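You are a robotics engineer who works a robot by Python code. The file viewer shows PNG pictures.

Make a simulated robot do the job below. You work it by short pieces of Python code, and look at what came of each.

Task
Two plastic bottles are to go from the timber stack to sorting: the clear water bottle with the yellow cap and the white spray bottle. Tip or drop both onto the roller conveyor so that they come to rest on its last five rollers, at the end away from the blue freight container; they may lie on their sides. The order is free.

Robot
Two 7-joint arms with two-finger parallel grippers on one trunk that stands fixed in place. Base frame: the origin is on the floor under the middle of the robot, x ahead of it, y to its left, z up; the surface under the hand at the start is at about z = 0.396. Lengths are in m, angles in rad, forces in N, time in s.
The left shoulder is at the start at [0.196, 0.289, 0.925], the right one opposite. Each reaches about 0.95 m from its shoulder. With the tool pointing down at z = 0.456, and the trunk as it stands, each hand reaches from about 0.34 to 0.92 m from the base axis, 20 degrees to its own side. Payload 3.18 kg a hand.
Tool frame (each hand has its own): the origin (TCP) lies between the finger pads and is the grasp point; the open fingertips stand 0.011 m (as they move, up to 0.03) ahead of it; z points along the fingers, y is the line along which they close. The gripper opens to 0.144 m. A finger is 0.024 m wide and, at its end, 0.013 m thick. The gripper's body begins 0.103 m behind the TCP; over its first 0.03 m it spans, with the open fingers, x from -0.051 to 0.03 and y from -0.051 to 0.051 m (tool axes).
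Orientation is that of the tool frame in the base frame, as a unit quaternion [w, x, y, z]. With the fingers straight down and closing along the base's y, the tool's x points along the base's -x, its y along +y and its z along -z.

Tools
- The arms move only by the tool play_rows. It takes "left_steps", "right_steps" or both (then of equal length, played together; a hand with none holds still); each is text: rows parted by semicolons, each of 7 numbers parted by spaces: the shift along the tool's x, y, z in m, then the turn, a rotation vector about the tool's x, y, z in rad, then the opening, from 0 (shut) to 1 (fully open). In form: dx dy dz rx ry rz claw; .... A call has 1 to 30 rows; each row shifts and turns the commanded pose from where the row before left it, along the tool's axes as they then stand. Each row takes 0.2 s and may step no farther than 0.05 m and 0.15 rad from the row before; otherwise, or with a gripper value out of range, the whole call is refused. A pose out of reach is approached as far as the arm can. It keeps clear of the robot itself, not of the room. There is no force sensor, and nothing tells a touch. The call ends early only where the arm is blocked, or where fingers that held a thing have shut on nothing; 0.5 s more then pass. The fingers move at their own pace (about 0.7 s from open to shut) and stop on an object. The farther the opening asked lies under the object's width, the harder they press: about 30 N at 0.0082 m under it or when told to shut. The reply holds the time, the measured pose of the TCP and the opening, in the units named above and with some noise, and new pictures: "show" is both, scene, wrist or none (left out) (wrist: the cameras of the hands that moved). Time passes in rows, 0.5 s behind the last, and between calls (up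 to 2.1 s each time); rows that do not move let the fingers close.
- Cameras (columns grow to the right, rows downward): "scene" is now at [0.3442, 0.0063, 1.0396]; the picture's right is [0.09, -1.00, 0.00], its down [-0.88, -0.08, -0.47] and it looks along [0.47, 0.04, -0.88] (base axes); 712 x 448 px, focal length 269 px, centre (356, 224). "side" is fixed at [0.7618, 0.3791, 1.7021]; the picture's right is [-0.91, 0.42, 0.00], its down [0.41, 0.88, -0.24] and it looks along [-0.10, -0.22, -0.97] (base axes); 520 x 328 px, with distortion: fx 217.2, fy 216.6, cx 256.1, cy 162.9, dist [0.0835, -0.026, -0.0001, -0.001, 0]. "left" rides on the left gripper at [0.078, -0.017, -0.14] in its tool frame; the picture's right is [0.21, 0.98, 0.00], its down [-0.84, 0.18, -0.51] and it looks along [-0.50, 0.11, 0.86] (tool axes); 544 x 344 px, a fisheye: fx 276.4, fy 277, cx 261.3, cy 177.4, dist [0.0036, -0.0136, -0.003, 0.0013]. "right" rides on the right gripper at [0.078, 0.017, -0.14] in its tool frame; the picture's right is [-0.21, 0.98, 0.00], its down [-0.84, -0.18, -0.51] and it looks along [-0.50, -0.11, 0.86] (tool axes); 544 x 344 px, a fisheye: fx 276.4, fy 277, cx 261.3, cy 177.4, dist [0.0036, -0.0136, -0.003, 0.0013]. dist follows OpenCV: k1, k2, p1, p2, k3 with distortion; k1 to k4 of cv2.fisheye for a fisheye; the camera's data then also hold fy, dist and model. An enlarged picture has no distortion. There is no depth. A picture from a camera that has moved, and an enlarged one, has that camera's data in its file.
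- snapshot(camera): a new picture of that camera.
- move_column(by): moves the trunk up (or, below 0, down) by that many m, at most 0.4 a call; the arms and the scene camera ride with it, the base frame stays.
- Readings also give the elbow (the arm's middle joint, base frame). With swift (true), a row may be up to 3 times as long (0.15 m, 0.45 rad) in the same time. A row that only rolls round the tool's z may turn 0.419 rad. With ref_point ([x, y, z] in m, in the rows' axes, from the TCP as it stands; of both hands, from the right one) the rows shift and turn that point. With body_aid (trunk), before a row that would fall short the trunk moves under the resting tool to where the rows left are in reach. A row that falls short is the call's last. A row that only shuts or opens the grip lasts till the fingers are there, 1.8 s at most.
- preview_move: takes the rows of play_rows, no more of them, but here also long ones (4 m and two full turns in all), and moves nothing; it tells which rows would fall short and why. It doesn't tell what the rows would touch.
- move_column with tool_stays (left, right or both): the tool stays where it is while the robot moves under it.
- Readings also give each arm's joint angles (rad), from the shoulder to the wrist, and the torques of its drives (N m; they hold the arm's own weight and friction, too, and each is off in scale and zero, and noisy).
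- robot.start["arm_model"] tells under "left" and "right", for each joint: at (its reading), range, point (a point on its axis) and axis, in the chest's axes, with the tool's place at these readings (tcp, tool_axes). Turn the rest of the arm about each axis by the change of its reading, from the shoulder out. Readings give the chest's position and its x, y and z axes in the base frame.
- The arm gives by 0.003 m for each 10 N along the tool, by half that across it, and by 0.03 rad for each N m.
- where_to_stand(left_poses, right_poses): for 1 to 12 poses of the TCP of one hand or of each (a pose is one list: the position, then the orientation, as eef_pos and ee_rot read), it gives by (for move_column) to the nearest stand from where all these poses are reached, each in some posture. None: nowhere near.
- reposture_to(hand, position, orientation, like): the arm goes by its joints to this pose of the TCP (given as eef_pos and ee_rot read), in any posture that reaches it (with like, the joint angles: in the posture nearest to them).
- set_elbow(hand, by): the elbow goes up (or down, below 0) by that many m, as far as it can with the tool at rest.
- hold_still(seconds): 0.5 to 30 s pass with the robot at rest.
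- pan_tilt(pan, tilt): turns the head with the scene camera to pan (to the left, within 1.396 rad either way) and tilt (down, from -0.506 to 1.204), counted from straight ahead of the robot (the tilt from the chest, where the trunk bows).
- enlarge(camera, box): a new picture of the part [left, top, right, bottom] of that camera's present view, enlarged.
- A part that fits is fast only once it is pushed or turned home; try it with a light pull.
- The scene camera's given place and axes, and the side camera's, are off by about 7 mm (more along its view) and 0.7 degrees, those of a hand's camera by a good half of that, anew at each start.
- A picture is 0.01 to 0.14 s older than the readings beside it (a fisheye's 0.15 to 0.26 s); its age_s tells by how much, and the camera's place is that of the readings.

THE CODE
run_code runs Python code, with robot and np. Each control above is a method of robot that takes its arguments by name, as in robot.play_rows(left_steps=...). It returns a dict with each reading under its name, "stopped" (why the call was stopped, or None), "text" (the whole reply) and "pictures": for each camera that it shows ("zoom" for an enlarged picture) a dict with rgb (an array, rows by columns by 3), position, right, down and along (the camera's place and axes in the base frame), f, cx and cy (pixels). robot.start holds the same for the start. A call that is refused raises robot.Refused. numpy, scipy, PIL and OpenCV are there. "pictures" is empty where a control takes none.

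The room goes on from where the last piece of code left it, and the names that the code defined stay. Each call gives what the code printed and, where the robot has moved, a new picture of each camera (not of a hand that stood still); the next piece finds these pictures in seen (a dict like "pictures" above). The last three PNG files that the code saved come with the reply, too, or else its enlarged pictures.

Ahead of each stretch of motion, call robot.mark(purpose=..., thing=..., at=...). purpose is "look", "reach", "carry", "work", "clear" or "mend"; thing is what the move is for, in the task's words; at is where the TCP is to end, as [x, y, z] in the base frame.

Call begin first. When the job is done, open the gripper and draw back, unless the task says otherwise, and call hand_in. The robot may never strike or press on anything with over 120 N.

Request:
begin()

```text
The code runs in /workdir/runs/start0.
t: 0.0
left_eef_pos: [0.5895, 0.1559, 0.8588]
left_ee_rot: [0.0, 0.0, 1.0, 0.0]
left_opening: 0.1437
left_joint angles: [2.833, 0.611, -1.583, 1.918, 2.695, -2.059, 2.021]
left_joint torques: [20.93, 0.68, 11.32, -3.3, -0.18, 0.29, 0.22]
left_elbow: [0.4797, 0.4688, 1.0627]
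right_eef_pos: [0.5203, -0.235, 0.8538]
right_ee_rot: [0.0, 0.0, 1.0, 0.0]
right_opening: 0.1433
right_joint angles: [2.684, 0.874, -1.333, 2.199, -1.969, 2.299, -2.576]
right_joint torques: [17.14, -2.7, 8.31, -4.03, 0.15, 0.08, 0.02]
right_elbow: [0.4391, -0.5473, 1.0084]
trunk travel left (down, up): [-0.02, 0.35]
chest position: [0.1818, -0.0, 0.9397]
chest axes: [[0.6872, 0.0001, -0.7265], [-0.0002, 1.0, 0.0], [0.7265, 0.0001, 0.6872]]
head pan, tilt: [0.093, 1.082]
at 0 s; pictures: scene, right, left, side
```

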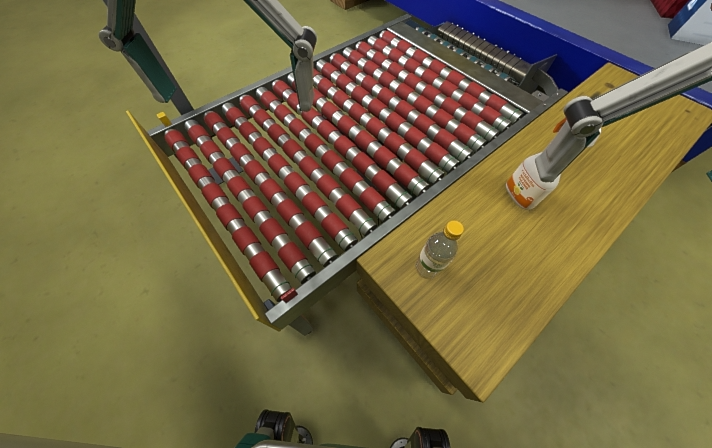

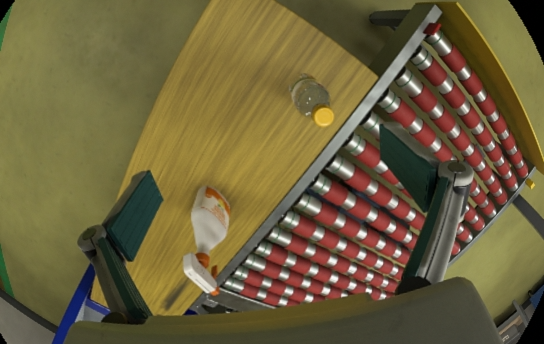

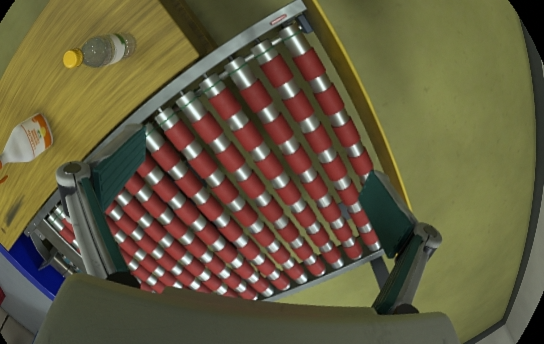

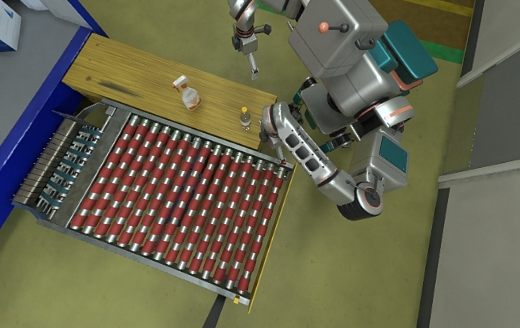

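```python
import json
print(robot.start.keys())
print(robot.start["arm_model"])
P=robot.start["pictures"]
for k,v in P.items():
    print(k,{a:(b if a!='rgb' else b.shape) for a,b in v.items()})
from PIL import Image
z1=robot.enlarge(camera="scene",box=[380,190,500,300])
z2=robot.enlarge(camera="scene",box=[470,90,630,230])
z3=robot.enlarge(camera="side",box=[150,55,280,145])
for z in (z1,z2,z3):
    print({a:(b if a!='rgb' else b.shape) for a,b in z['pictures']['zoom'].items()})
```

```text
dict_keys(['stopped', 'text', 't', 'left_eef_pos', 'left_ee_rot', 'left_opening', 'left_joint angles', 'left_joint torques', 'left_elbow', 'right_eef_pos', 'right_ee_rot', 'right_opening', 'right_joint angles', 'right_joint torques', 'right_elbow', 'trunk travel left (down, up)', 'chest position', 'chest axes', 'head pan, tilt', 'pictures', 'arm_model'])
{'left': {'at': [2.83232, 0.61174, -1.58371, 1.91847, 2.69444, -2.05949, 2.02179], 'range': [[-1.15192, 2.96706], [-0.40143, 2.56563], [-2.56563, 2.56563], [0.03491, 2.51327], [-2.86234, 2.86234], [-2.86234, 2.86234], [-3.00197, 3.00197]], 'point': [[0.02, 0.2156, 0.0], [0.02, 0.2886, 0.0], [0.0472, 0.3513, 0.0852], [0.1165, 0.472, 0.3009], [0.1357, 0.3764, 0.3559], [0.1565, 0.1558, 0.4118], [0.1964, 0.1558, 0.374]], 'axis': [[0.0, -1.0, 0.0], [-0.9526, 0.0, 0.3043], [-0.2491, -0.5743, -0.7798], [0.9502, 0.0106, -0.3114], [-0.091, 0.9653, -0.2448], [-0.899, 0.3768, -0.223], [-0.7267, 0.0001, 0.687]], 'slides': [False, False, False, False, False, False, False], 'tcp': [0.3389, 0.1558, 0.2394], 'tool_axes': [[-0.687, -0.0009, -0.7267], [-0.0005, 1.0, -0.0008], [0.7267, -0.0001, -0.687]]}, 'right': {'at': [2.68397, 0.87406, -1.33326, 2.19877, -1.96803, 2.2986, -2.57663], 'range': [[-1.15192, 2.96706], [-0.40143, 2.56563], [-2.56563, 2.56563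], [0.03491, 2.51327], [-2.86234, 2.86234], [-2.86234, 2.86234], [-3.00197, 3.00197]], 'point': [[0.02, -0.2156, 0.0], [0.02, -0.2886, 0.0], [0.051, -0.3723, 0.0629], [0.1269, -0.5482, 0.2337], [0.1286, -0.4535, 0.2933], [0.1124, -0.2352, 0.3589], [0.1524, -0.2352, 0.3211]], 'axis': [[0.0, -1.0, 0.0], [0.8971, 0.0, -0.4418], [0.2835, -0.7669, 0.5757], [-0.9516, -0.151, 0.2675], [-0.0709, 0.9553, 0.287], [0.0447, 0.7313, -0.6806], [0.7265, 0.0001, -0.6872]], 'slides': [False, False, False, False, False, False, False], 'tcp': [0.2948, -0.2352, 0.1864], 'tool_axes': [[-0.6872, -0.0001, -0.7265], [-0.0001, 1.0, 0.0], [0.7265, 0.0001, -0.6872]]}}
scene {'position': array([0.3442, 0.0063, 1.0396]), 'right': array([ 0.0917, -0.9958,  0.    ]), 'down': array([-0.8794, -0.081 , -0.469 ]), 'along': array([ 0.4671,  0.043 , -0.8832]), 'f': 268.6, 'cx': 356.0, 'cy': 224.0, 'age_s': 0.044, 'rgb': (448, 712, 3)}
right {'position': array([ 0.443 , -0.2187,  0.9942]), 'right': array([ 2.076e-01,  9.782e-01, -3.000e-04]), 'down': array([ 0.8427, -0.1787,  0.5078]), 'along': array([ 0.4967, -0.1057, -0.8614]), 'f': 276.4, 'cx': 261.3, 'cy': 177.4, 'fy': 277.0, 'dist': array([ 0.0036, -0.0136, -0.003 ,  0.0013]), 'model': 'fisheye', 'age_s': 0.229, 'rgb': (344, 544, 3)}
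left {'position': array([0.5113, 0.1387, 0.9956]), 'right': array([-0.2103,  0.9776,  0.    ]), 'down': array([0.8426, 0.1812, 0.5071]), 'along': array([ 0.4957,  0.1066, -0.8619]), 'f': 276.4, 'cx': 261.3, 'cy': 177.4, 'fy': 277.0, 'dist': array([ 0.0036, -0.0136, -0.003 ,  0.0013]), 'model': 'fisheye', 'age_s': 0.201, 'rgb': (344, 544, 3)}
side {'position': array([0.7618, 0.3791, 1.7021]), 'right': array([-0.9055,  0.4243,  0.    ]), 'down': array([ 0.412 ,  0.8792, -0.2394]), 'along': array([-0.1016, -0.2168, -0.9709]), 'f': 217.2, 'cx': 256.1, 'cy': 162.9, 'fy': 216.6, 'dist': array([ 0.0835, -0.026 , -0.0001, -0.001 ,  0.    ]), 'model': 'radial', 'age_s': 0.103, 'rgb': (328, 520, 3)}
{'position': array([0.3442, 0.0063, 1.0396]), 'right': array([ 0.0917, -0.9958,  0.    ]), 'down': array([-0.8794, -0.081 , -0.469 ]), 'along': array([ 0.4671,  0.043 , -0.8832]), 'f': 1094.0, 'cx': 13.9, 'cy': 138.5, 'age_s': 0.044, 'rgb': (448, 712, 3)}
{'position': array([0.3442, 0.0063, 1.0396]), 'right': array([ 0.0917, -0.9958,  0.    ]), 'down': array([-0.8794, -0.081 , -0.469 ]), 'along': array([ 0.4671,  0.043 , -0.8832]), 'f': 859.6, 'cx': -264.8, 'cy': 428.8, 'age_s': 0.044, 'rgb': (448, 712, 3)}
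{'position': array([0.7618, 0.3791, 1.7021]), 'right': array([-0.9055,  0.4243,  0.    ]), 'down': array([ 0.412 ,  0.8792, -0.2394]), 'along': array([-0.1016, -0.2168, -0.9709]), 'f': 802.4, 'cx': 408.0, 'cy': 392.2, 'age_s': 0.103, 'rgb': (327, 520, 3)}
at 0 s; pictures: 002_zoom.png, 003_zoom.png, 004_zoom.png
```

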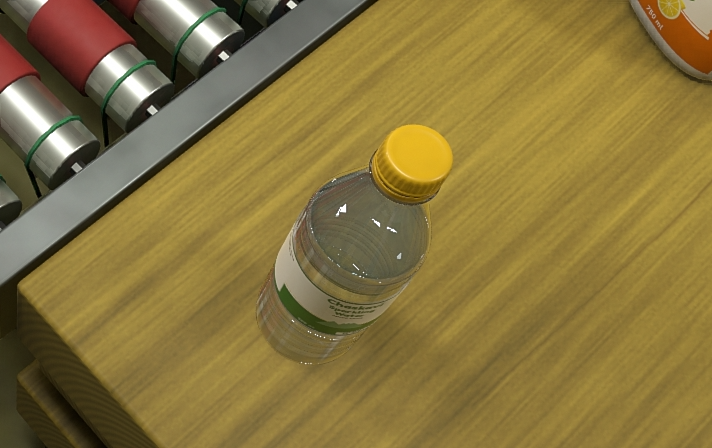

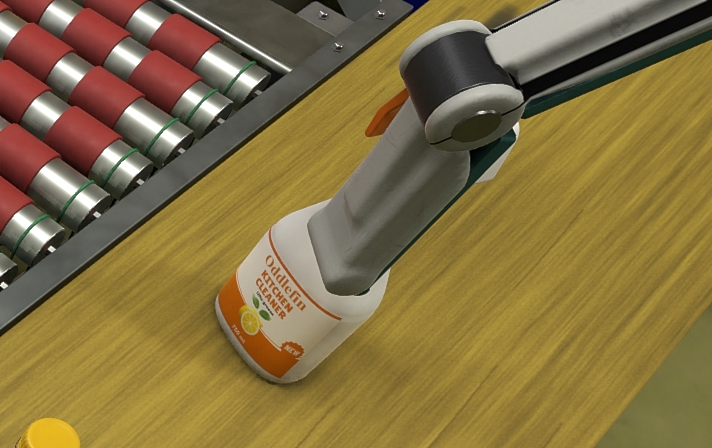

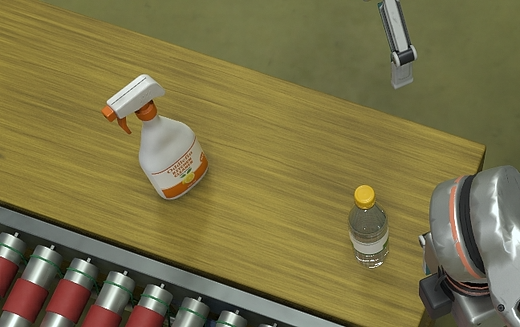

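```python
import cv2
from scipy.spatial.transform import Rotation as R
def ray(c,u,v):
    f=c['f']; fy=c.get('fy',f)
    K=np.array([[f,0,c['cx']],[0,fy,c['cy']],[0,0,1.]])
    if c.get('model')=='fisheye':
        p=cv2.fisheye.undistortPoints(np.array([[[u,v]]],float),K,np.array(c['dist'],float))[0,0]
    elif c.get('model')=='radial':
        p=cv2.undistortPoints(np.array([[[u,v]]],float),K,np.array(c['dist'],float))[0,0]
    else:
        p=np.array([(u-c['cx'])/f,(v-c['cy'])/fy])
    d=p[0]*np.array(c['right'])+p[1]*np.array(c['down'])+np.array(c['along'])
    return np.array(c['position']),d/np.linalg.norm(d)
def proj(c,X):
    X=np.atleast_2d(X).astype(float)
    M=np.array([c['right'],c['down'],c['along']])
    Y=(X-c['position'])@M.T
    f=c['f']; fy=c.get('fy',f)
    K=np.array([[f,0,c['cx']],[0,fy,c['cy']],[0,0,1.]])
    if c.get('model')=='fisheye':
        p,_=cv2.fisheye.projectPoints(Y[None],np.zeros(3),np.zeros(3),K,np.array(c['dist'],float))
    elif c.get('model')=='radial':
        p,_=cv2.projectPoints(Y,np.zeros(3),np.zeros(3),K,np.array(c['dist'],float))
    else:
        p,_=cv2.projectPoints(Y,np.zeros(3),np.zeros(3),K,np.zeros(5))
    return p.reshape(-1,2)
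def tri(obs):
    A=np.zeros((3,3));b=np.zeros(3);rs=[]
    for c,u,v in obs:
        o,d=ray(c,u,v);M=np.eye(3)-np.outer(d,d);A+=M;b+=M@o;rs.append((o,d))
    X=np.linalg.solve(A,b)
    return X,[round(float(np.linalg.norm(np.cross(X-o,d))),4) for o,d in rs]
def onz(c,u,v,z):
    o,d=ray(c,u,v);return o+d*(z-o[2])/d[2]
def zoom(cam,box):
    return robot.enlarge(camera=cam,box=box)['pictures']['zoom']
Z1,Z2,Z3=[z['pictures']['zoom'] for z in (z1,z2,z3)]
Z4=zoom("right",[270,60,370,140])
Z5=zoom("right",[150,175,270,300])
Z6=zoom("left",[0,15,160,180])
```

```text
at 0 s; pictures: 005_zoom.png, 006_zoom.png, 007_zoom.png
```

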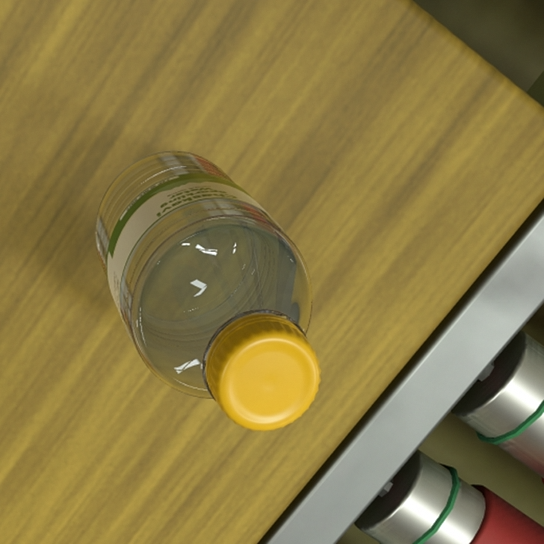

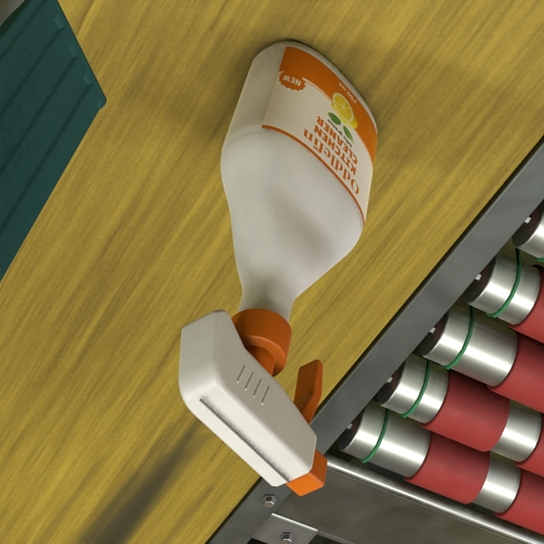

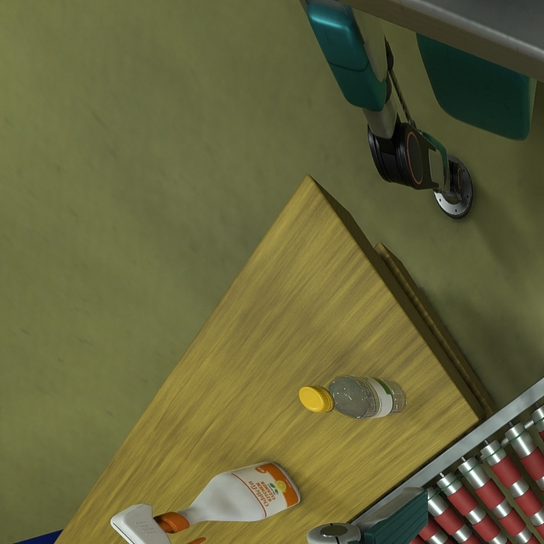

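```python
print('cap',tri([(Z1,417,154),(Z3,365,194),(Z4,270,381),(Z6,312,399)]))
print('cap',tri([(Z1,417,154),(Z4,270,381)]))
print('cap',tri([(Z4,270,381),(Z6,312,399)]))
print('corner near conv',tri([(Z1,18,286),(Z6,479,419),(P['right'],379,77)]))
print('corner 2',tri([(P['scene'],481,400),(Z6,307,176),(Z3,485,146)]))
print('nozzle',tri([(Z5,311,479),(Z3,107,113)]))
Z7=zoom("scene",[110,90,330,230])
Z8=zoom("scene",[220,200,400,340])
Z9=zoom("side",[160,130,320,320])
```

```text
cap (array([ 0.5796376 , -0.15459877,  0.61759264]), [0.0067, 0.0086, 0.001, 0.0034])
cap (array([ 0.58462544, -0.15273457,  0.60375483]), [0.0011, 0.0011])
cap (array([ 0.58224322, -0.15413846,  0.61416149]), [0.0003, 0.0003])
corner near conv (array([0.58486935, 0.02337962, 0.39638089]), [0.004, 0.0041, 0.0005])
corner 2 (array([ 0.31139906, -0.25373476,  0.4075969 ]), [0.0085, 0.0052, 0.0095])
nozzle (array([ 0.8706614 , -0.40561512,  0.67187337]), [0.0054, 0.0054])
at 0 s; pictures: 008_zoom.png, 009_zoom.png, 010_zoom.png
```

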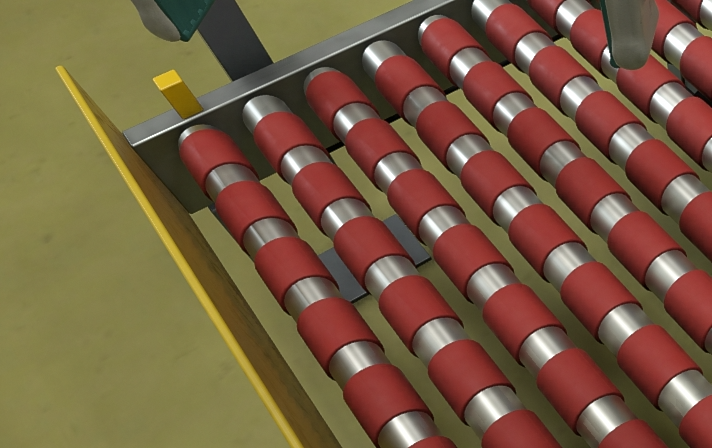

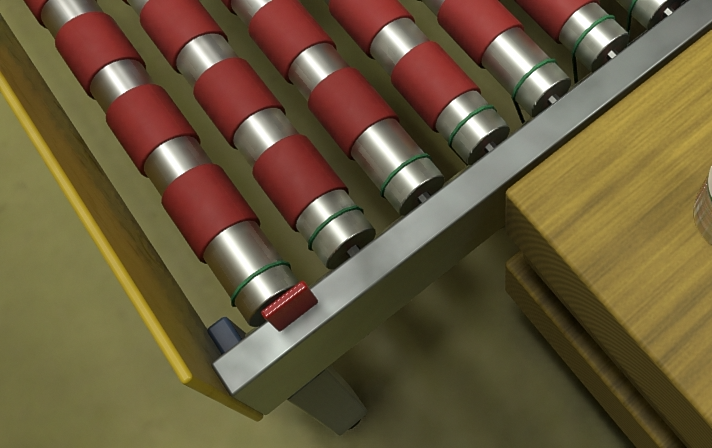

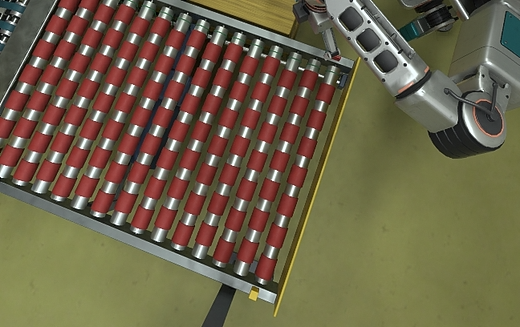

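```python
Z10=zoom("left",[170,0,340,130])
Z11=zoom("right",[340,0,480,140])
Z12=zoom("left",[260,190,410,310])
```

```text
at 0 s; pictures: 011_zoom.png, 012_zoom.png, 013_zoom.png
```

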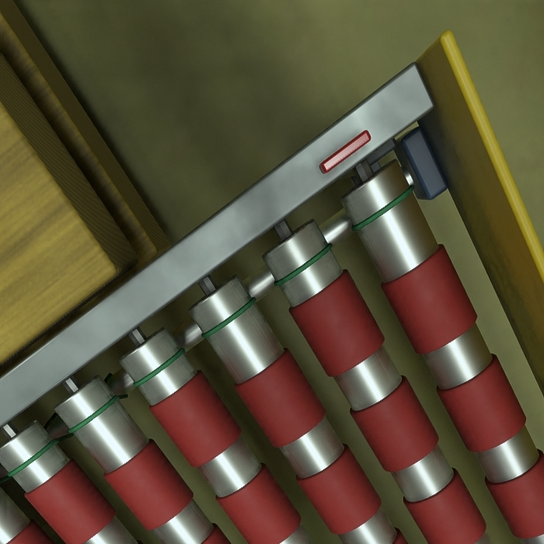

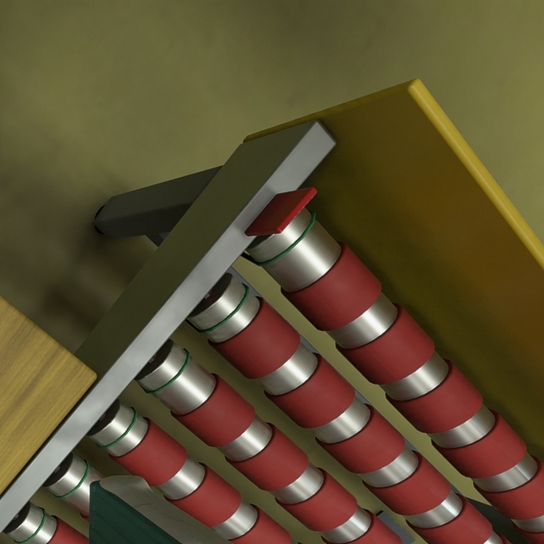

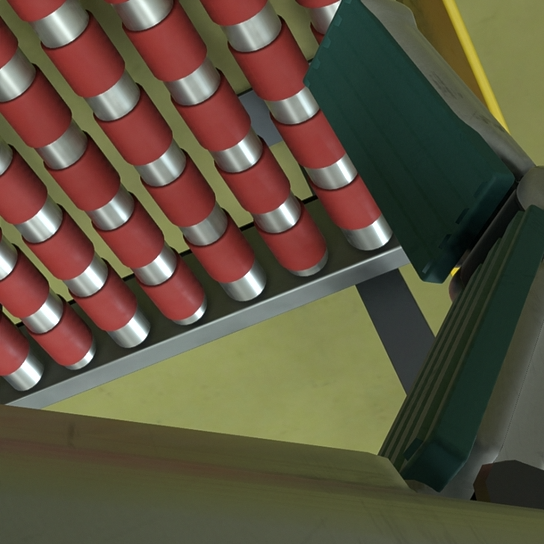

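```python
print('rail end outer',tri([(Z8,233,394),(Z10,415,63),(Z11,317,120)]))
print('rail end inner',tri([(Z8,213,364),(Z10,434,109),(Z11,336,143)]))
print('yellow top',tri([(Z8,186,380),(Z10,448,34),(Z11,416,82)]))
print('axle2',tri([(Z8,352,250),(Z10,286,238)]))
print('axle3',tri([(Z8,422,197),(Z10,211,293)]))
print('axle4',tri([(Z8,489,146),(Z10,141,343)]))
print('axle5',tri([(Z8,551,98),(Z10,74,390)]))
def top(c,z,x0=0.25,x1=1.55,y0=-0.7,y1=0.9,s=600):
    xs=np.arange(x1,x0,-1/s);ys=np.arange(y1,y0,-1/s)
    X,Y=np.meshgrid(xs,ys,indexing='ij')
    pts=np.stack([X,Y,np.full_like(X,z)],-1).reshape(-1,3)
    p=proj(c,pts).reshape(X.shape+(2,)).astype(np.float32)
    im=cv2.remap(np.array(c['rgb']),p[...,0],p[...,1],cv2.INTER_CUBIC)
    for x in np.arange(np.ceil(x0*10)/10,x1,0.1):
        r=int((x1-x)*s);cv2.line(im,(0,r),(im.shape[1],r),(0,255,255),1);cv2.putText(im,f"{x:.1f}",(0,r),0,0.4,(255,255,255))
    for y in np.arange(np.ceil(y0*10)/10,y1,0.1):
        r=int((y1-y)*s);cv2.line(im,(r,0),(r,im.shape[0]),(0,255,255),1);cv2.putText(im,f"{y:.1f}",(r,10),0,0.4,(255,255,255))
    return im
Image.fromarray(top(P['scene'],0.36)).save('top_scene.png')
Image.fromarray(top(P['side'],0.36)).save('top_side.png')
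Image.fromarray(top(P['left'],0.36)).save('top_left.png')
```

```text
rail end outer (array([0.41722211, 0.20577726, 0.38510564]), [0.0036, 0.0053, 0.0018])
rail end inner (array([0.43745421, 0.22649307, 0.3828588 ]), [0.004, 0.0063, 0.0024])
yellow top (array([0.41335007, 0.21116246, 0.47032122]), [0.0033, 0.005, 0.0018])
axle2 (array([0.53957725, 0.14353126, 0.35514367]), [0.0055, 0.0055])
axle3 (array([0.59025425, 0.09271723, 0.35602719]), [0.006, 0.006])
axle4 (array([0.63983377, 0.04174578, 0.35976989]), [0.0054, 0.0054])
axle5 (array([ 0.68734081, -0.00815318,  0.36750099]), [0.0056, 0.0056])
at 0 s; pictures: top_scene.png, top_side.png, top_left.png
```

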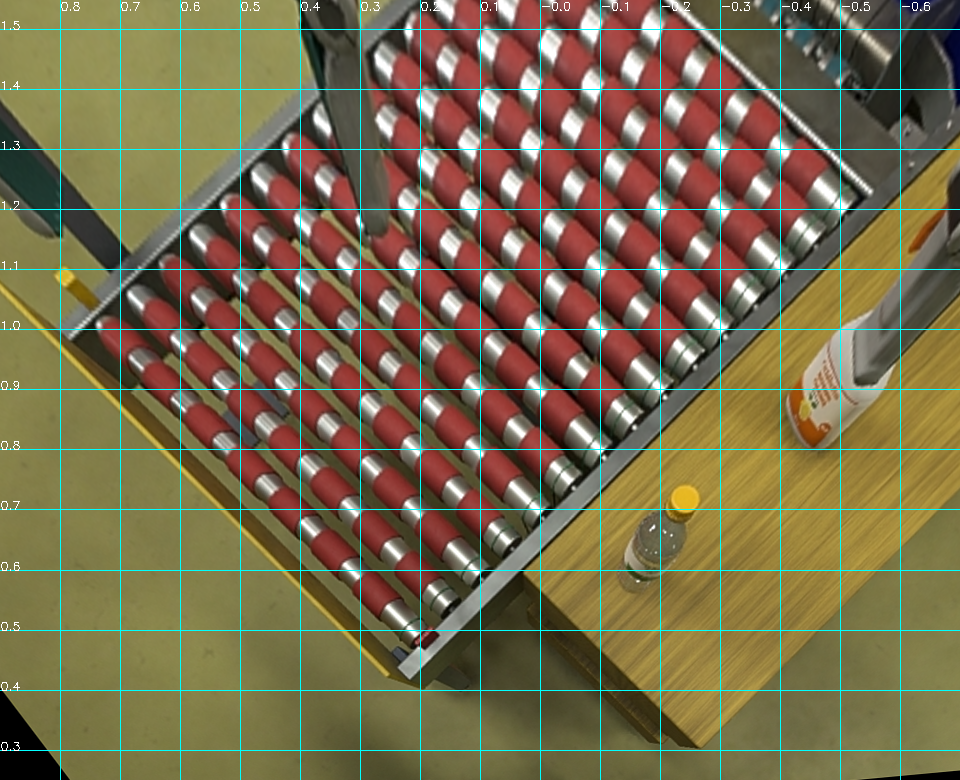

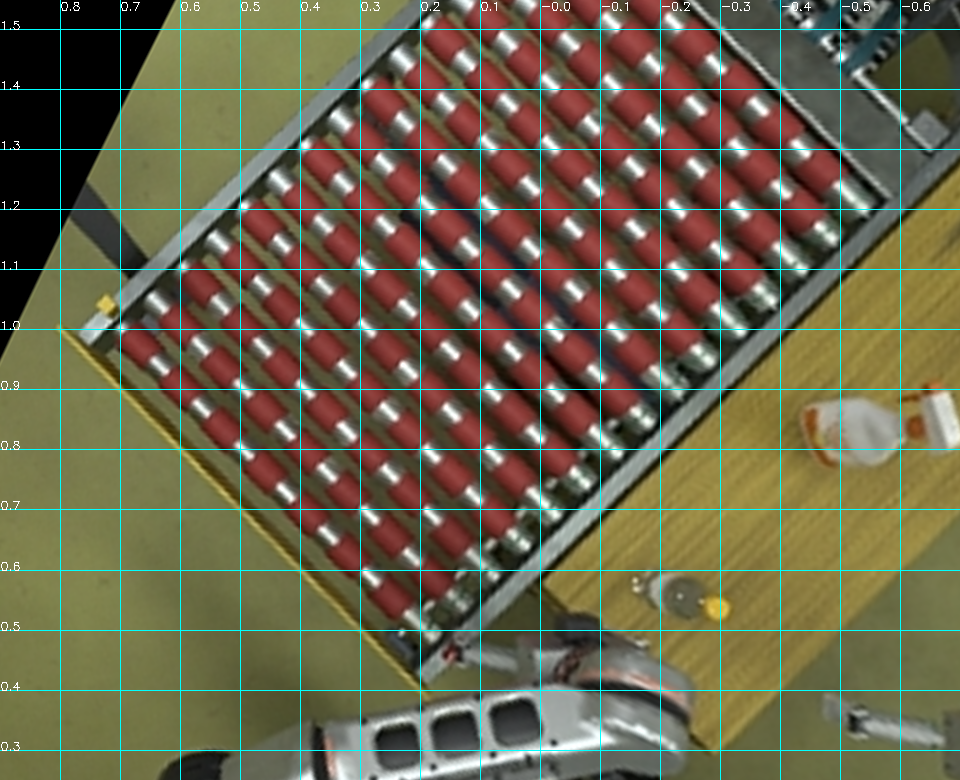

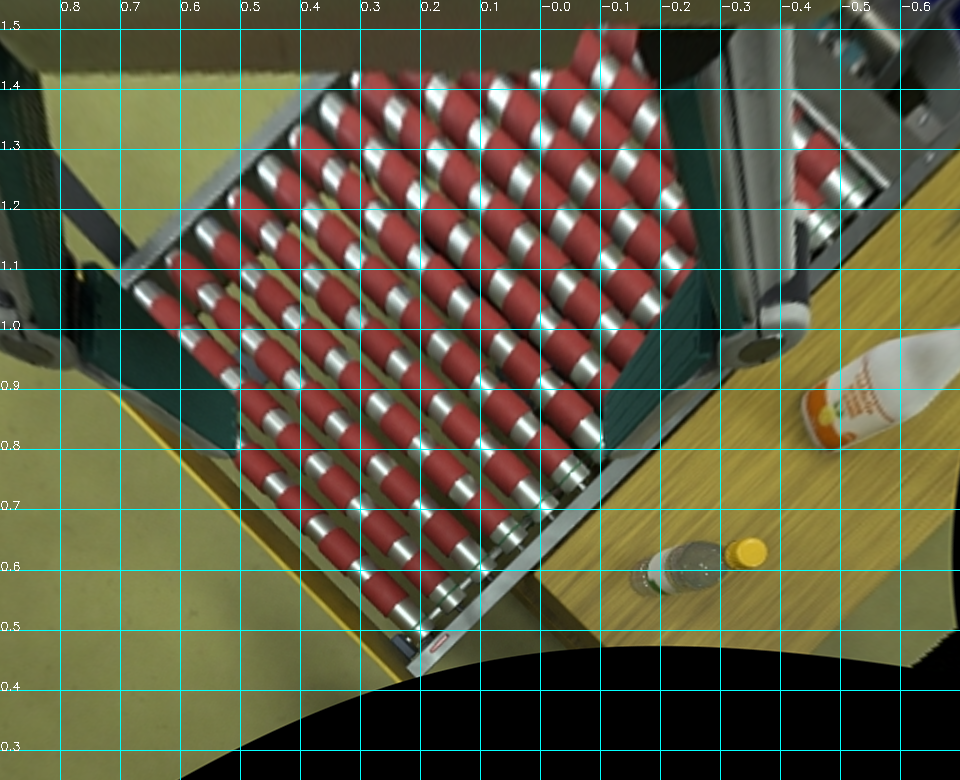

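```python
S1=zoom("side",[160,70,215,115])
S2=zoom("right",[175,180,245,300])
S3=zoom("left",[0,100,70,200])
for z in (S1,S2,S3): print({a:(b if a!='rgb' else b.shape) for a,b in z.items()})
def up(z,name,k=2):
    Image.fromarray(np.array(z['rgb'])).resize((z['rgb'].shape[1]*k,z['rgb'].shape[0]*k),Image.LANCZOS).save(name)
up(S1,'s1.png');up(S2,'s2.png');up(S3,'s3.png')
```

```text
{'position': array([0.7618, 0.3791, 1.7021]), 'right': array([-0.9055,  0.4243,  0.    ]), 'down': array([ 0.412 ,  0.8792, -0.2394]), 'along': array([-0.1016, -0.2168, -0.9709]), 'f': 1597.7, 'cx': 754.8, 'cy': 673.8, 'age_s': 0.103, 'rgb': (327, 520, 3)}
{'position': array([ 0.443 , -0.2187,  0.9942]), 'right': array([ 2.076e-01,  9.782e-01, -3.000e-04]), 'down': array([ 0.8427, -0.1787,  0.5078]), 'along': array([ 0.4967, -0.1057, -0.8614]), 'f': 1127.4, 'cx': 500.5, 'cy': -10.9, 'age_s': 0.229, 'rgb': (544, 544, 3)}
{'position': array([0.5113, 0.1387, 0.9956]), 'right': array([-0.2103,  0.9776,  0.    ]), 'down': array([0.8426, 0.1812, 0.5071]), 'along': array([ 0.4957,  0.1066, -0.8619]), 'f': 835.1, 'cx': 1239.9, 'cy': 403.9, 'age_s': 0.201, 'rgb': (544, 544, 3)}
at 0 s; pictures: s1.png, s2.png, s3.png
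```

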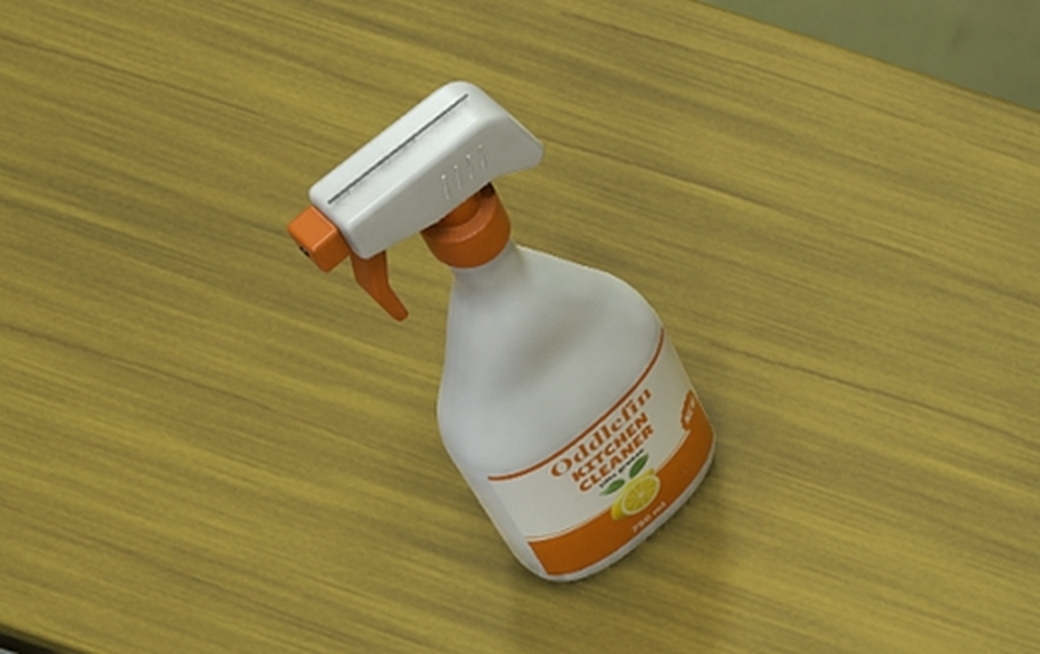

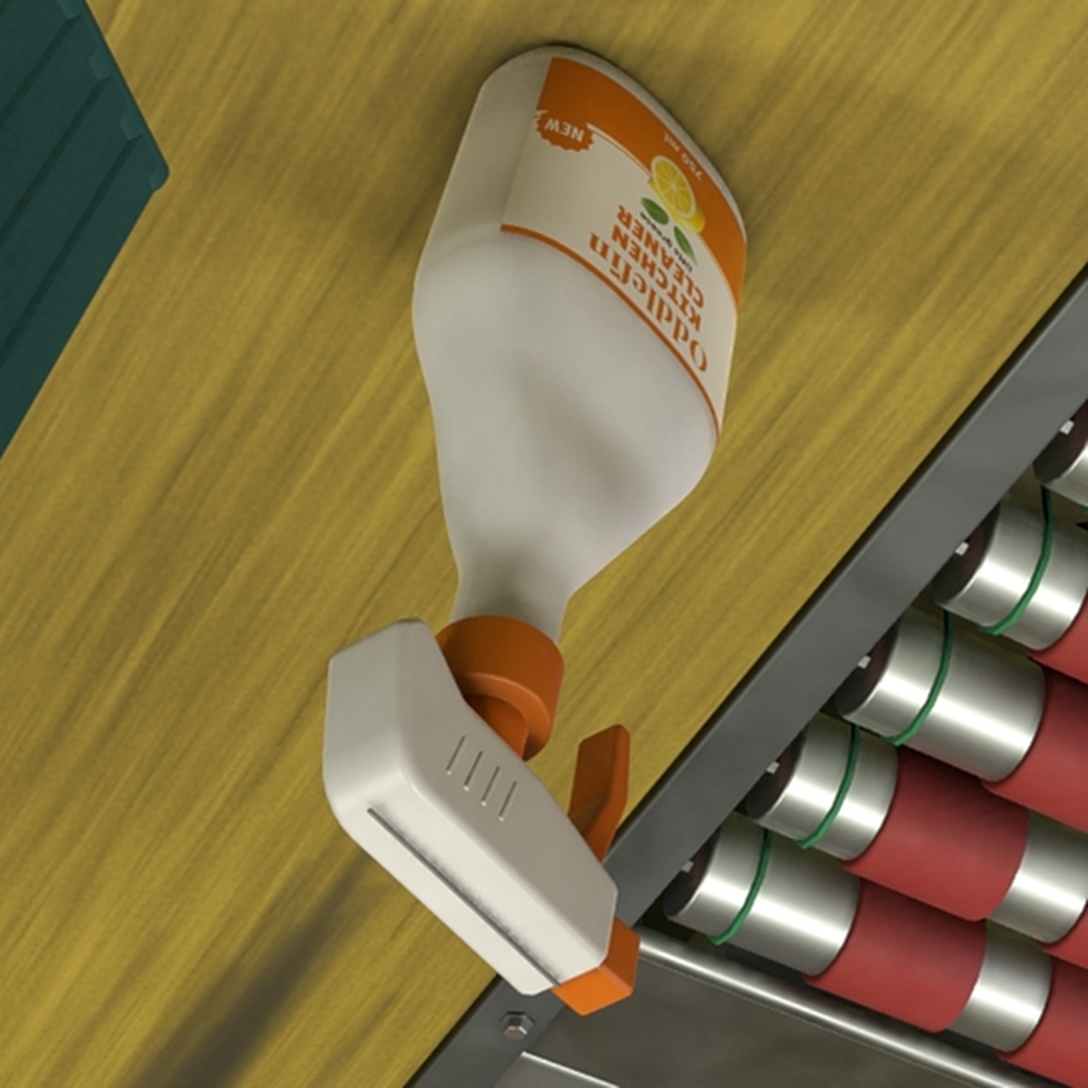

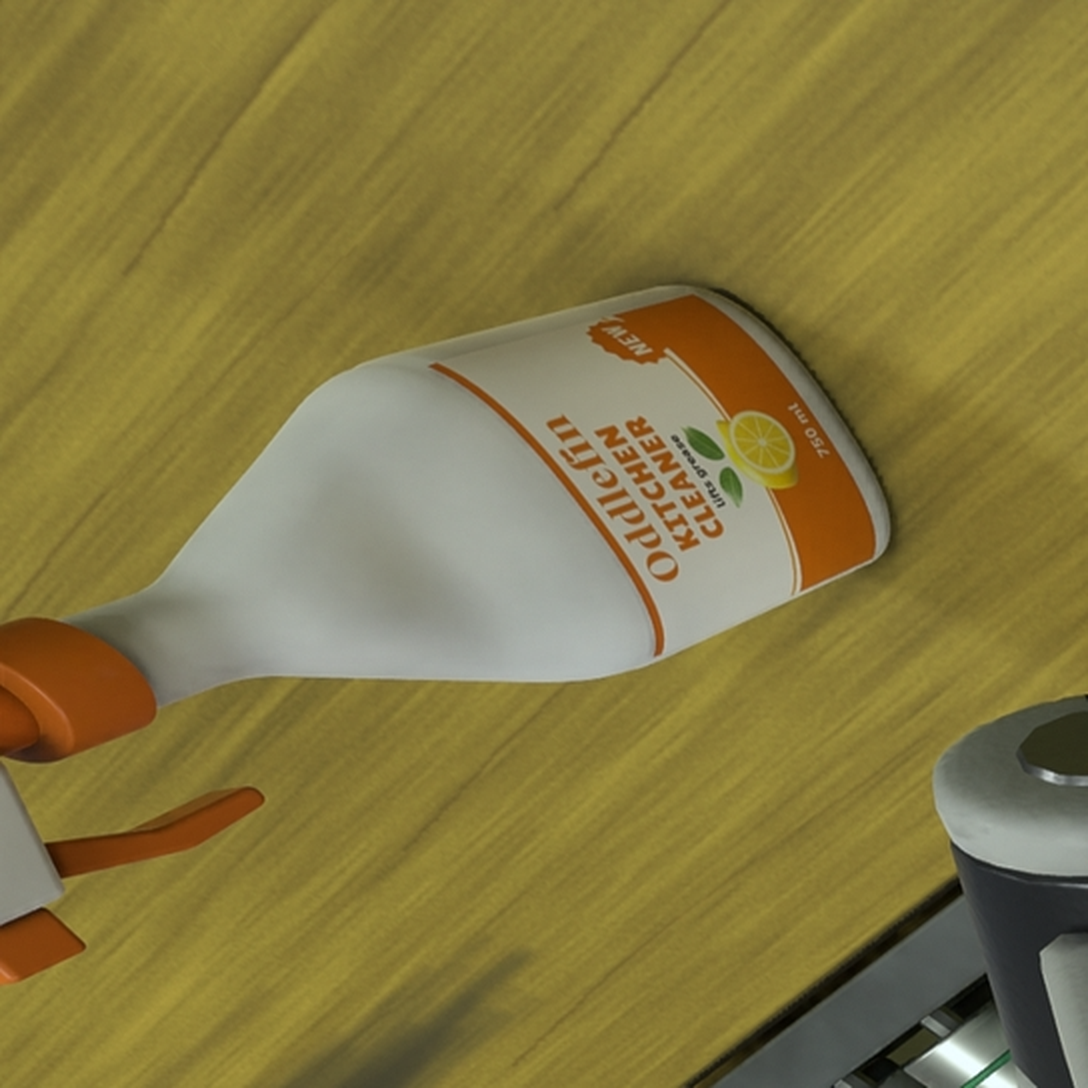

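```python
np.set_printoptions(precision=4,suppress=True)
h=lambda c,u,v:(c,u/2,v/2)
print('seam back',tri([h(S1,467,96),h(S2,370,809)]))
print('seam front',tri([h(S1,329,203),h(S2,558,985)]))
print('lemon',tri([h(S1,641,492),h(S2,673,187),h(S3,762,443),(Z2,251,321)]))
print('lemon',tri([h(S2,673,187),h(S3,762,443)]))
print('label top back',tri([h(S1,664,328),h(S2,501,228),h(S3,431,366),(Z2,341,319)]))
print('label top back',tri([h(S2,501,228),h(S3,431,366)]))
print('label top front',tri([h(S1,489,478),h(S2,718,438),h(S3,659,655),(Z2,272,226)]))
print('label bot back',tri([h(S2,553,57),h(S3,694,294),(Z2,279,378)]))
print('label bot front',tri([h(S1,548,574),h(S3,872,559)]))
print('trigger tip',tri([h(S1,402,317),h(S2,612,730),h(S3,258,797)]))
print('collar top centre',tri([h(S1,462,212),h(S2,487,718),h(S3,15,722)]))
```

```text
seam back (array([ 0.7992, -0.4335,  0.6766]), [0.0042, 0.0042])
seam front (array([ 0.8597, -0.4109,  0.6795]), [0.0043, 0.0043])
lemon (array([ 0.8108, -0.3992,  0.4402]), [0.0099, 0.0023, 0.0027, 0.0086])
lemon (array([ 0.8141, -0.3991,  0.4385]), [0.0004, 0.0004])
label top back (array([ 0.7727, -0.4285,  0.5012]), [0.0092, 0.0029, 0.0023, 0.0089])
label top back (array([ 0.7756, -0.4282,  0.5009]), [0.0006, 0.0006])
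label top front (array([ 0.8622, -0.3939,  0.5   ]), [0.0101, 0.0024, 0.0024, 0.0078])
label bot back (array([ 0.7755, -0.4293,  0.4092]), [0.0035, 0.0035, 0.0065])
label bot front (array([ 0.8643, -0.4003,  0.4161]), [0.0055, 0.0055])
trigger tip (array([ 0.8608, -0.4089,  0.6043]), [0.0062, 0.0019, 0.0045])
collar top centre (array([ 0.8241, -0.4228,  0.6301]), [0.0065, 0.001, 0.0057])
at 0 s; pictures: none, as the robot has not moved
```

```python
def draw(c,curves,k=2,col=(0,255,255)):
    im=np.array(Image.fromarray(np.array(c['rgb'])).resize((c['rgb'].shape[1]*k,c['rgb'].shape[0]*k),Image.LANCZOS))
    for cu in curves:
        p=(proj(c,cu)*k)
        cv2.polylines(im,[np.round(p).astype(np.int32)],False,col,1,cv2.LINE_AA)
    return im
ph=np.linspace(0,2*np.pi,60)
def circ(cx,cy,z,r): return np.stack([cx+r*np.cos(ph),cy+r*np.sin(ph),z+0*ph],1)
def sup(cx,cy,z,a,b,hd,n=2.8):
    u=a*np.sign(np.cos(ph))*abs(np.cos(ph))**(2/n);v=b*np.sign(np.sin(ph))*abs(np.sin(ph))**(2/n)
    return np.stack([cx+u*np.cos(hd)-v*np.sin(hd),cy+u*np.sin(hd)+v*np.cos(hd),z+0*ph],1)
WB=np.array([0.582,-0.154]);SB=np.array([0.826,-0.426]);hd=np.radians(21)
wb=[circ(*WB,0.40,0.031),circ(*WB,0.54,0.031),circ(*WB,0.613,0.016)]
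sb=[sup(*SB,0.409,0.052,0.03,hd),sup(*SB,0.501,0.052,0.03,hd),circ(*SB,0.63,0.018)]
def cat(ims):
    H=max(i.shape[0] for i in ims)
    return np.concatenate([np.pad(i,((0,H-i.shape[0]),(0,0),(0,0))) for i in ims],1)
W6=zoom("left",[55,20,145,85])
Image.fromarray(cat([draw(Z4,wb,1),draw(W6,wb,1),draw(Z1,wb,1)[:,150:550]])).save('o1.png')
Image.fromarray(cat([draw(S2,sb,1),draw(S3,sb,1),draw(S1,sb,1)])).save('o2.png')
print('rail end outer',tri([(Z10,415,63),(Z11,317,120)]))
print('rail end inner',tri([(Z10,434,109),(Z11,336,143)]))
ang=np.radians(45.5)
A=np.array([np.cos(ang),np.sin(ang),0]);Sx=np.array([np.sin(ang),-np.cos(ang),0]);UP=np.array([0,0,1.])
R1=np.array([0.492,0.190,0.352]);pitch=0.0735
def rollers(R1=R1,pitch=pitch,r=0.025):
    out=[]
    for i in range(6):
        o=R1+Sx*pitch*i
        out.append(o+r*(np.outer(np.cos(ph),Sx)+np.outer(np.sin(ph),UP)))
        out.append(o+np.outer(np.linspace(0,0.73,30),A))
    return out
Image.fromarray(cat([draw(Z10,rollers(),1),draw(Z11,rollers(),1),draw(Z12,rollers(),1)])).save('o3.png')
print(Z10['f'])
```

```text
rail end outer (array([0.4189, 0.2028, 0.3892]), [0.0033, 0.0033])
rail end inner (array([0.4395, 0.2232, 0.3881]), [0.0041, 0.0041])
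728.0
at 0 s; pictures: o1.png, o2.png, o3.png
```

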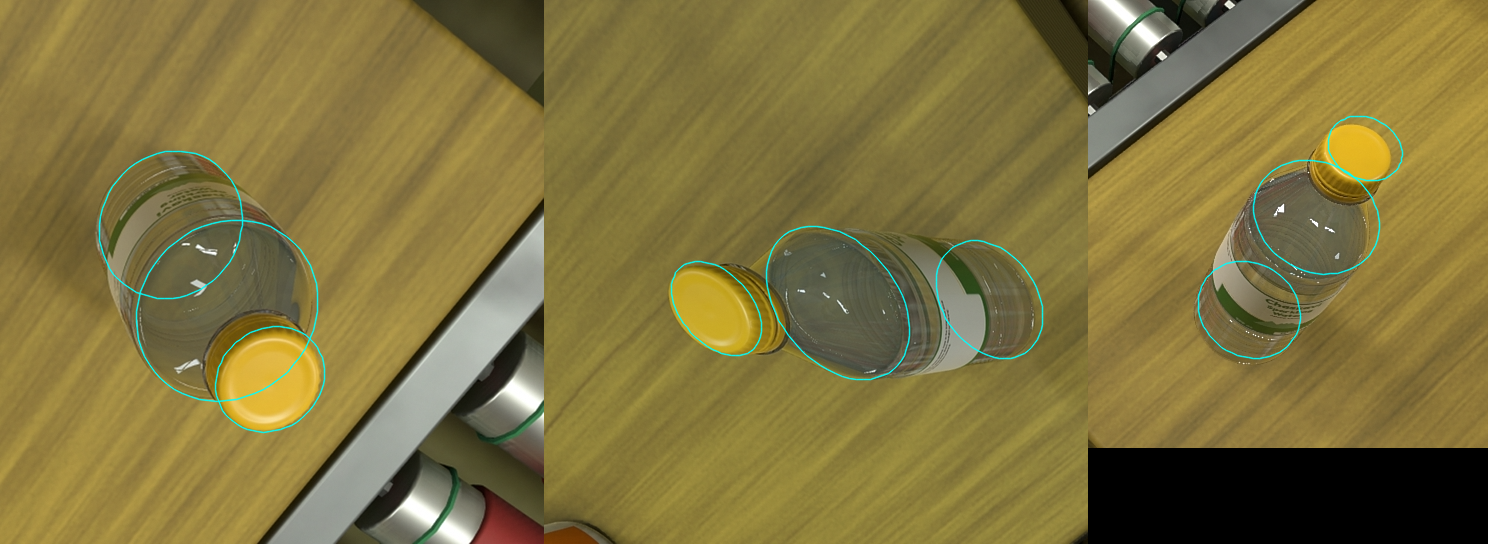

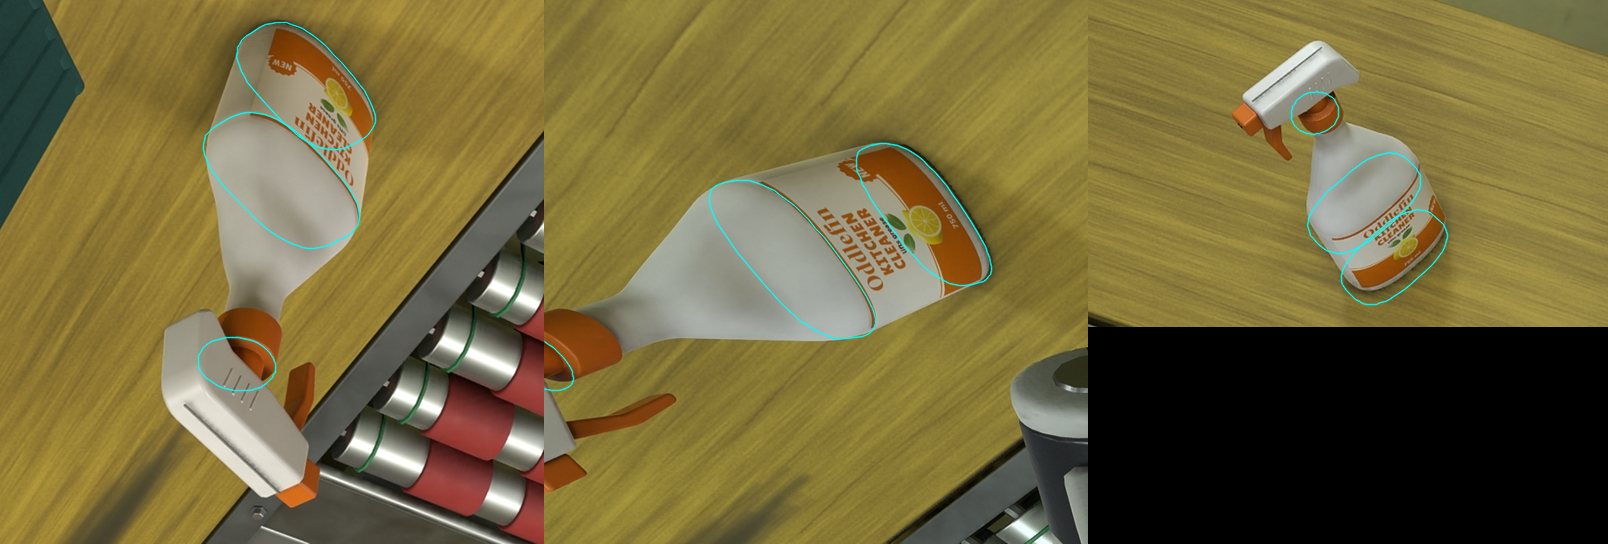

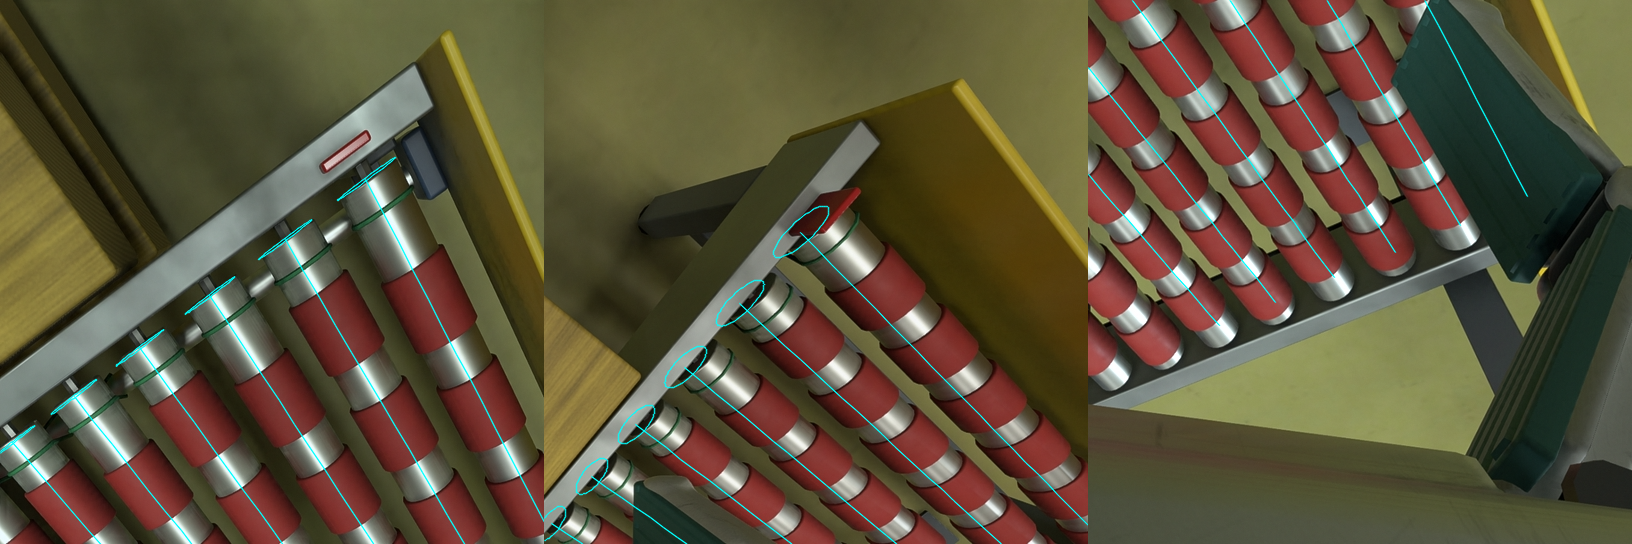

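```python
from scipy.spatial.transform import Slerp
from scipy.interpolate import CubicSpline, PchipInterpolator
def q2R(q): return R.from_quat([q[1],q[2],q[3],q[0]])
def R2q(r): x=r.as_quat(); return [float(x[3]),float(x[0]),float(x[1]),float(x[2])]
def ori(yaw,pitch):
    # yaw heading (deg), pitch down from horizontal (deg; 90 = straight down); camera on the lower/back side
    y,p=np.radians(yaw),np.radians(pitch)
    z=np.array([np.cos(y)*np.cos(p),np.sin(y)*np.cos(p),-np.sin(p)])
    yy=np.array([-np.sin(y),np.cos(y),0]);x=np.cross(yy,z)
    return R.from_matrix(np.stack([x,yy,z],1))
def rows(p0,r0,poses):
    out=[]
    for p,r,g in poses:
        d=r0.inv().apply(np.array(p)-p0);rv=(r0.inv()*r).as_rotvec()
        out.append(" ".join(f"{v:.5f}" for v in [*d,*rv,g]));p0,r0=np.array(p),r
    return "; ".join(out)
st=robot.start
def cur(hand,s=None):
    s=s or st
    return np.array(s[hand+'_eef_pos']),q2R(s[hand+'_ee_rot'])
def conv(s,t,z):
    p=R1+Sx*pitch*(s-1)+A*t;p[2]=z;return p
for psi in (-40,-60,-80):
  for th in (45,):
    g=np.array([*WB,0.50]);rg=ori(psi,th);zt=rg.apply([0,0,1])
    rel=conv(2.5,0.42,0.415);rr=ori(-134.5,90+th)
    poses=[(g-0.1*zt,rg,1),(g,rg,1),(g+[0,0,0.08],rg,1),(rel+[0,0,0.1],rr,1),(rel,rr,1)]
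    print(psi,th,robot.preview_move(left_steps=rows(*cur('left'),poses))['text'])
for th in (40,45,50):
    g=np.array([*SB,0.50]);rg=ori(-69,th);zt=rg.apply([0,0,1])
    rel=conv(3.5,0.21,0.418);rr=ori(-134.5,90+th)
    poses=[(g-0.1*zt,rg,1),(g,rg,1),(g+[0,0,0.08],rg,1),(rel+[0,0,0.1],rr,1),(rel,rr,1)]
    print(th,robot.preview_move(right_steps=rows(*cur('right'),poses))['text'])
```

```text
-40 45 every row is in reach
-60 45 every row is in reach
-80 45 every row is in reach
40 every row is in reach
45 every row is in reach
50 every row is in reach
at 0 s; pictures: scene, side
```

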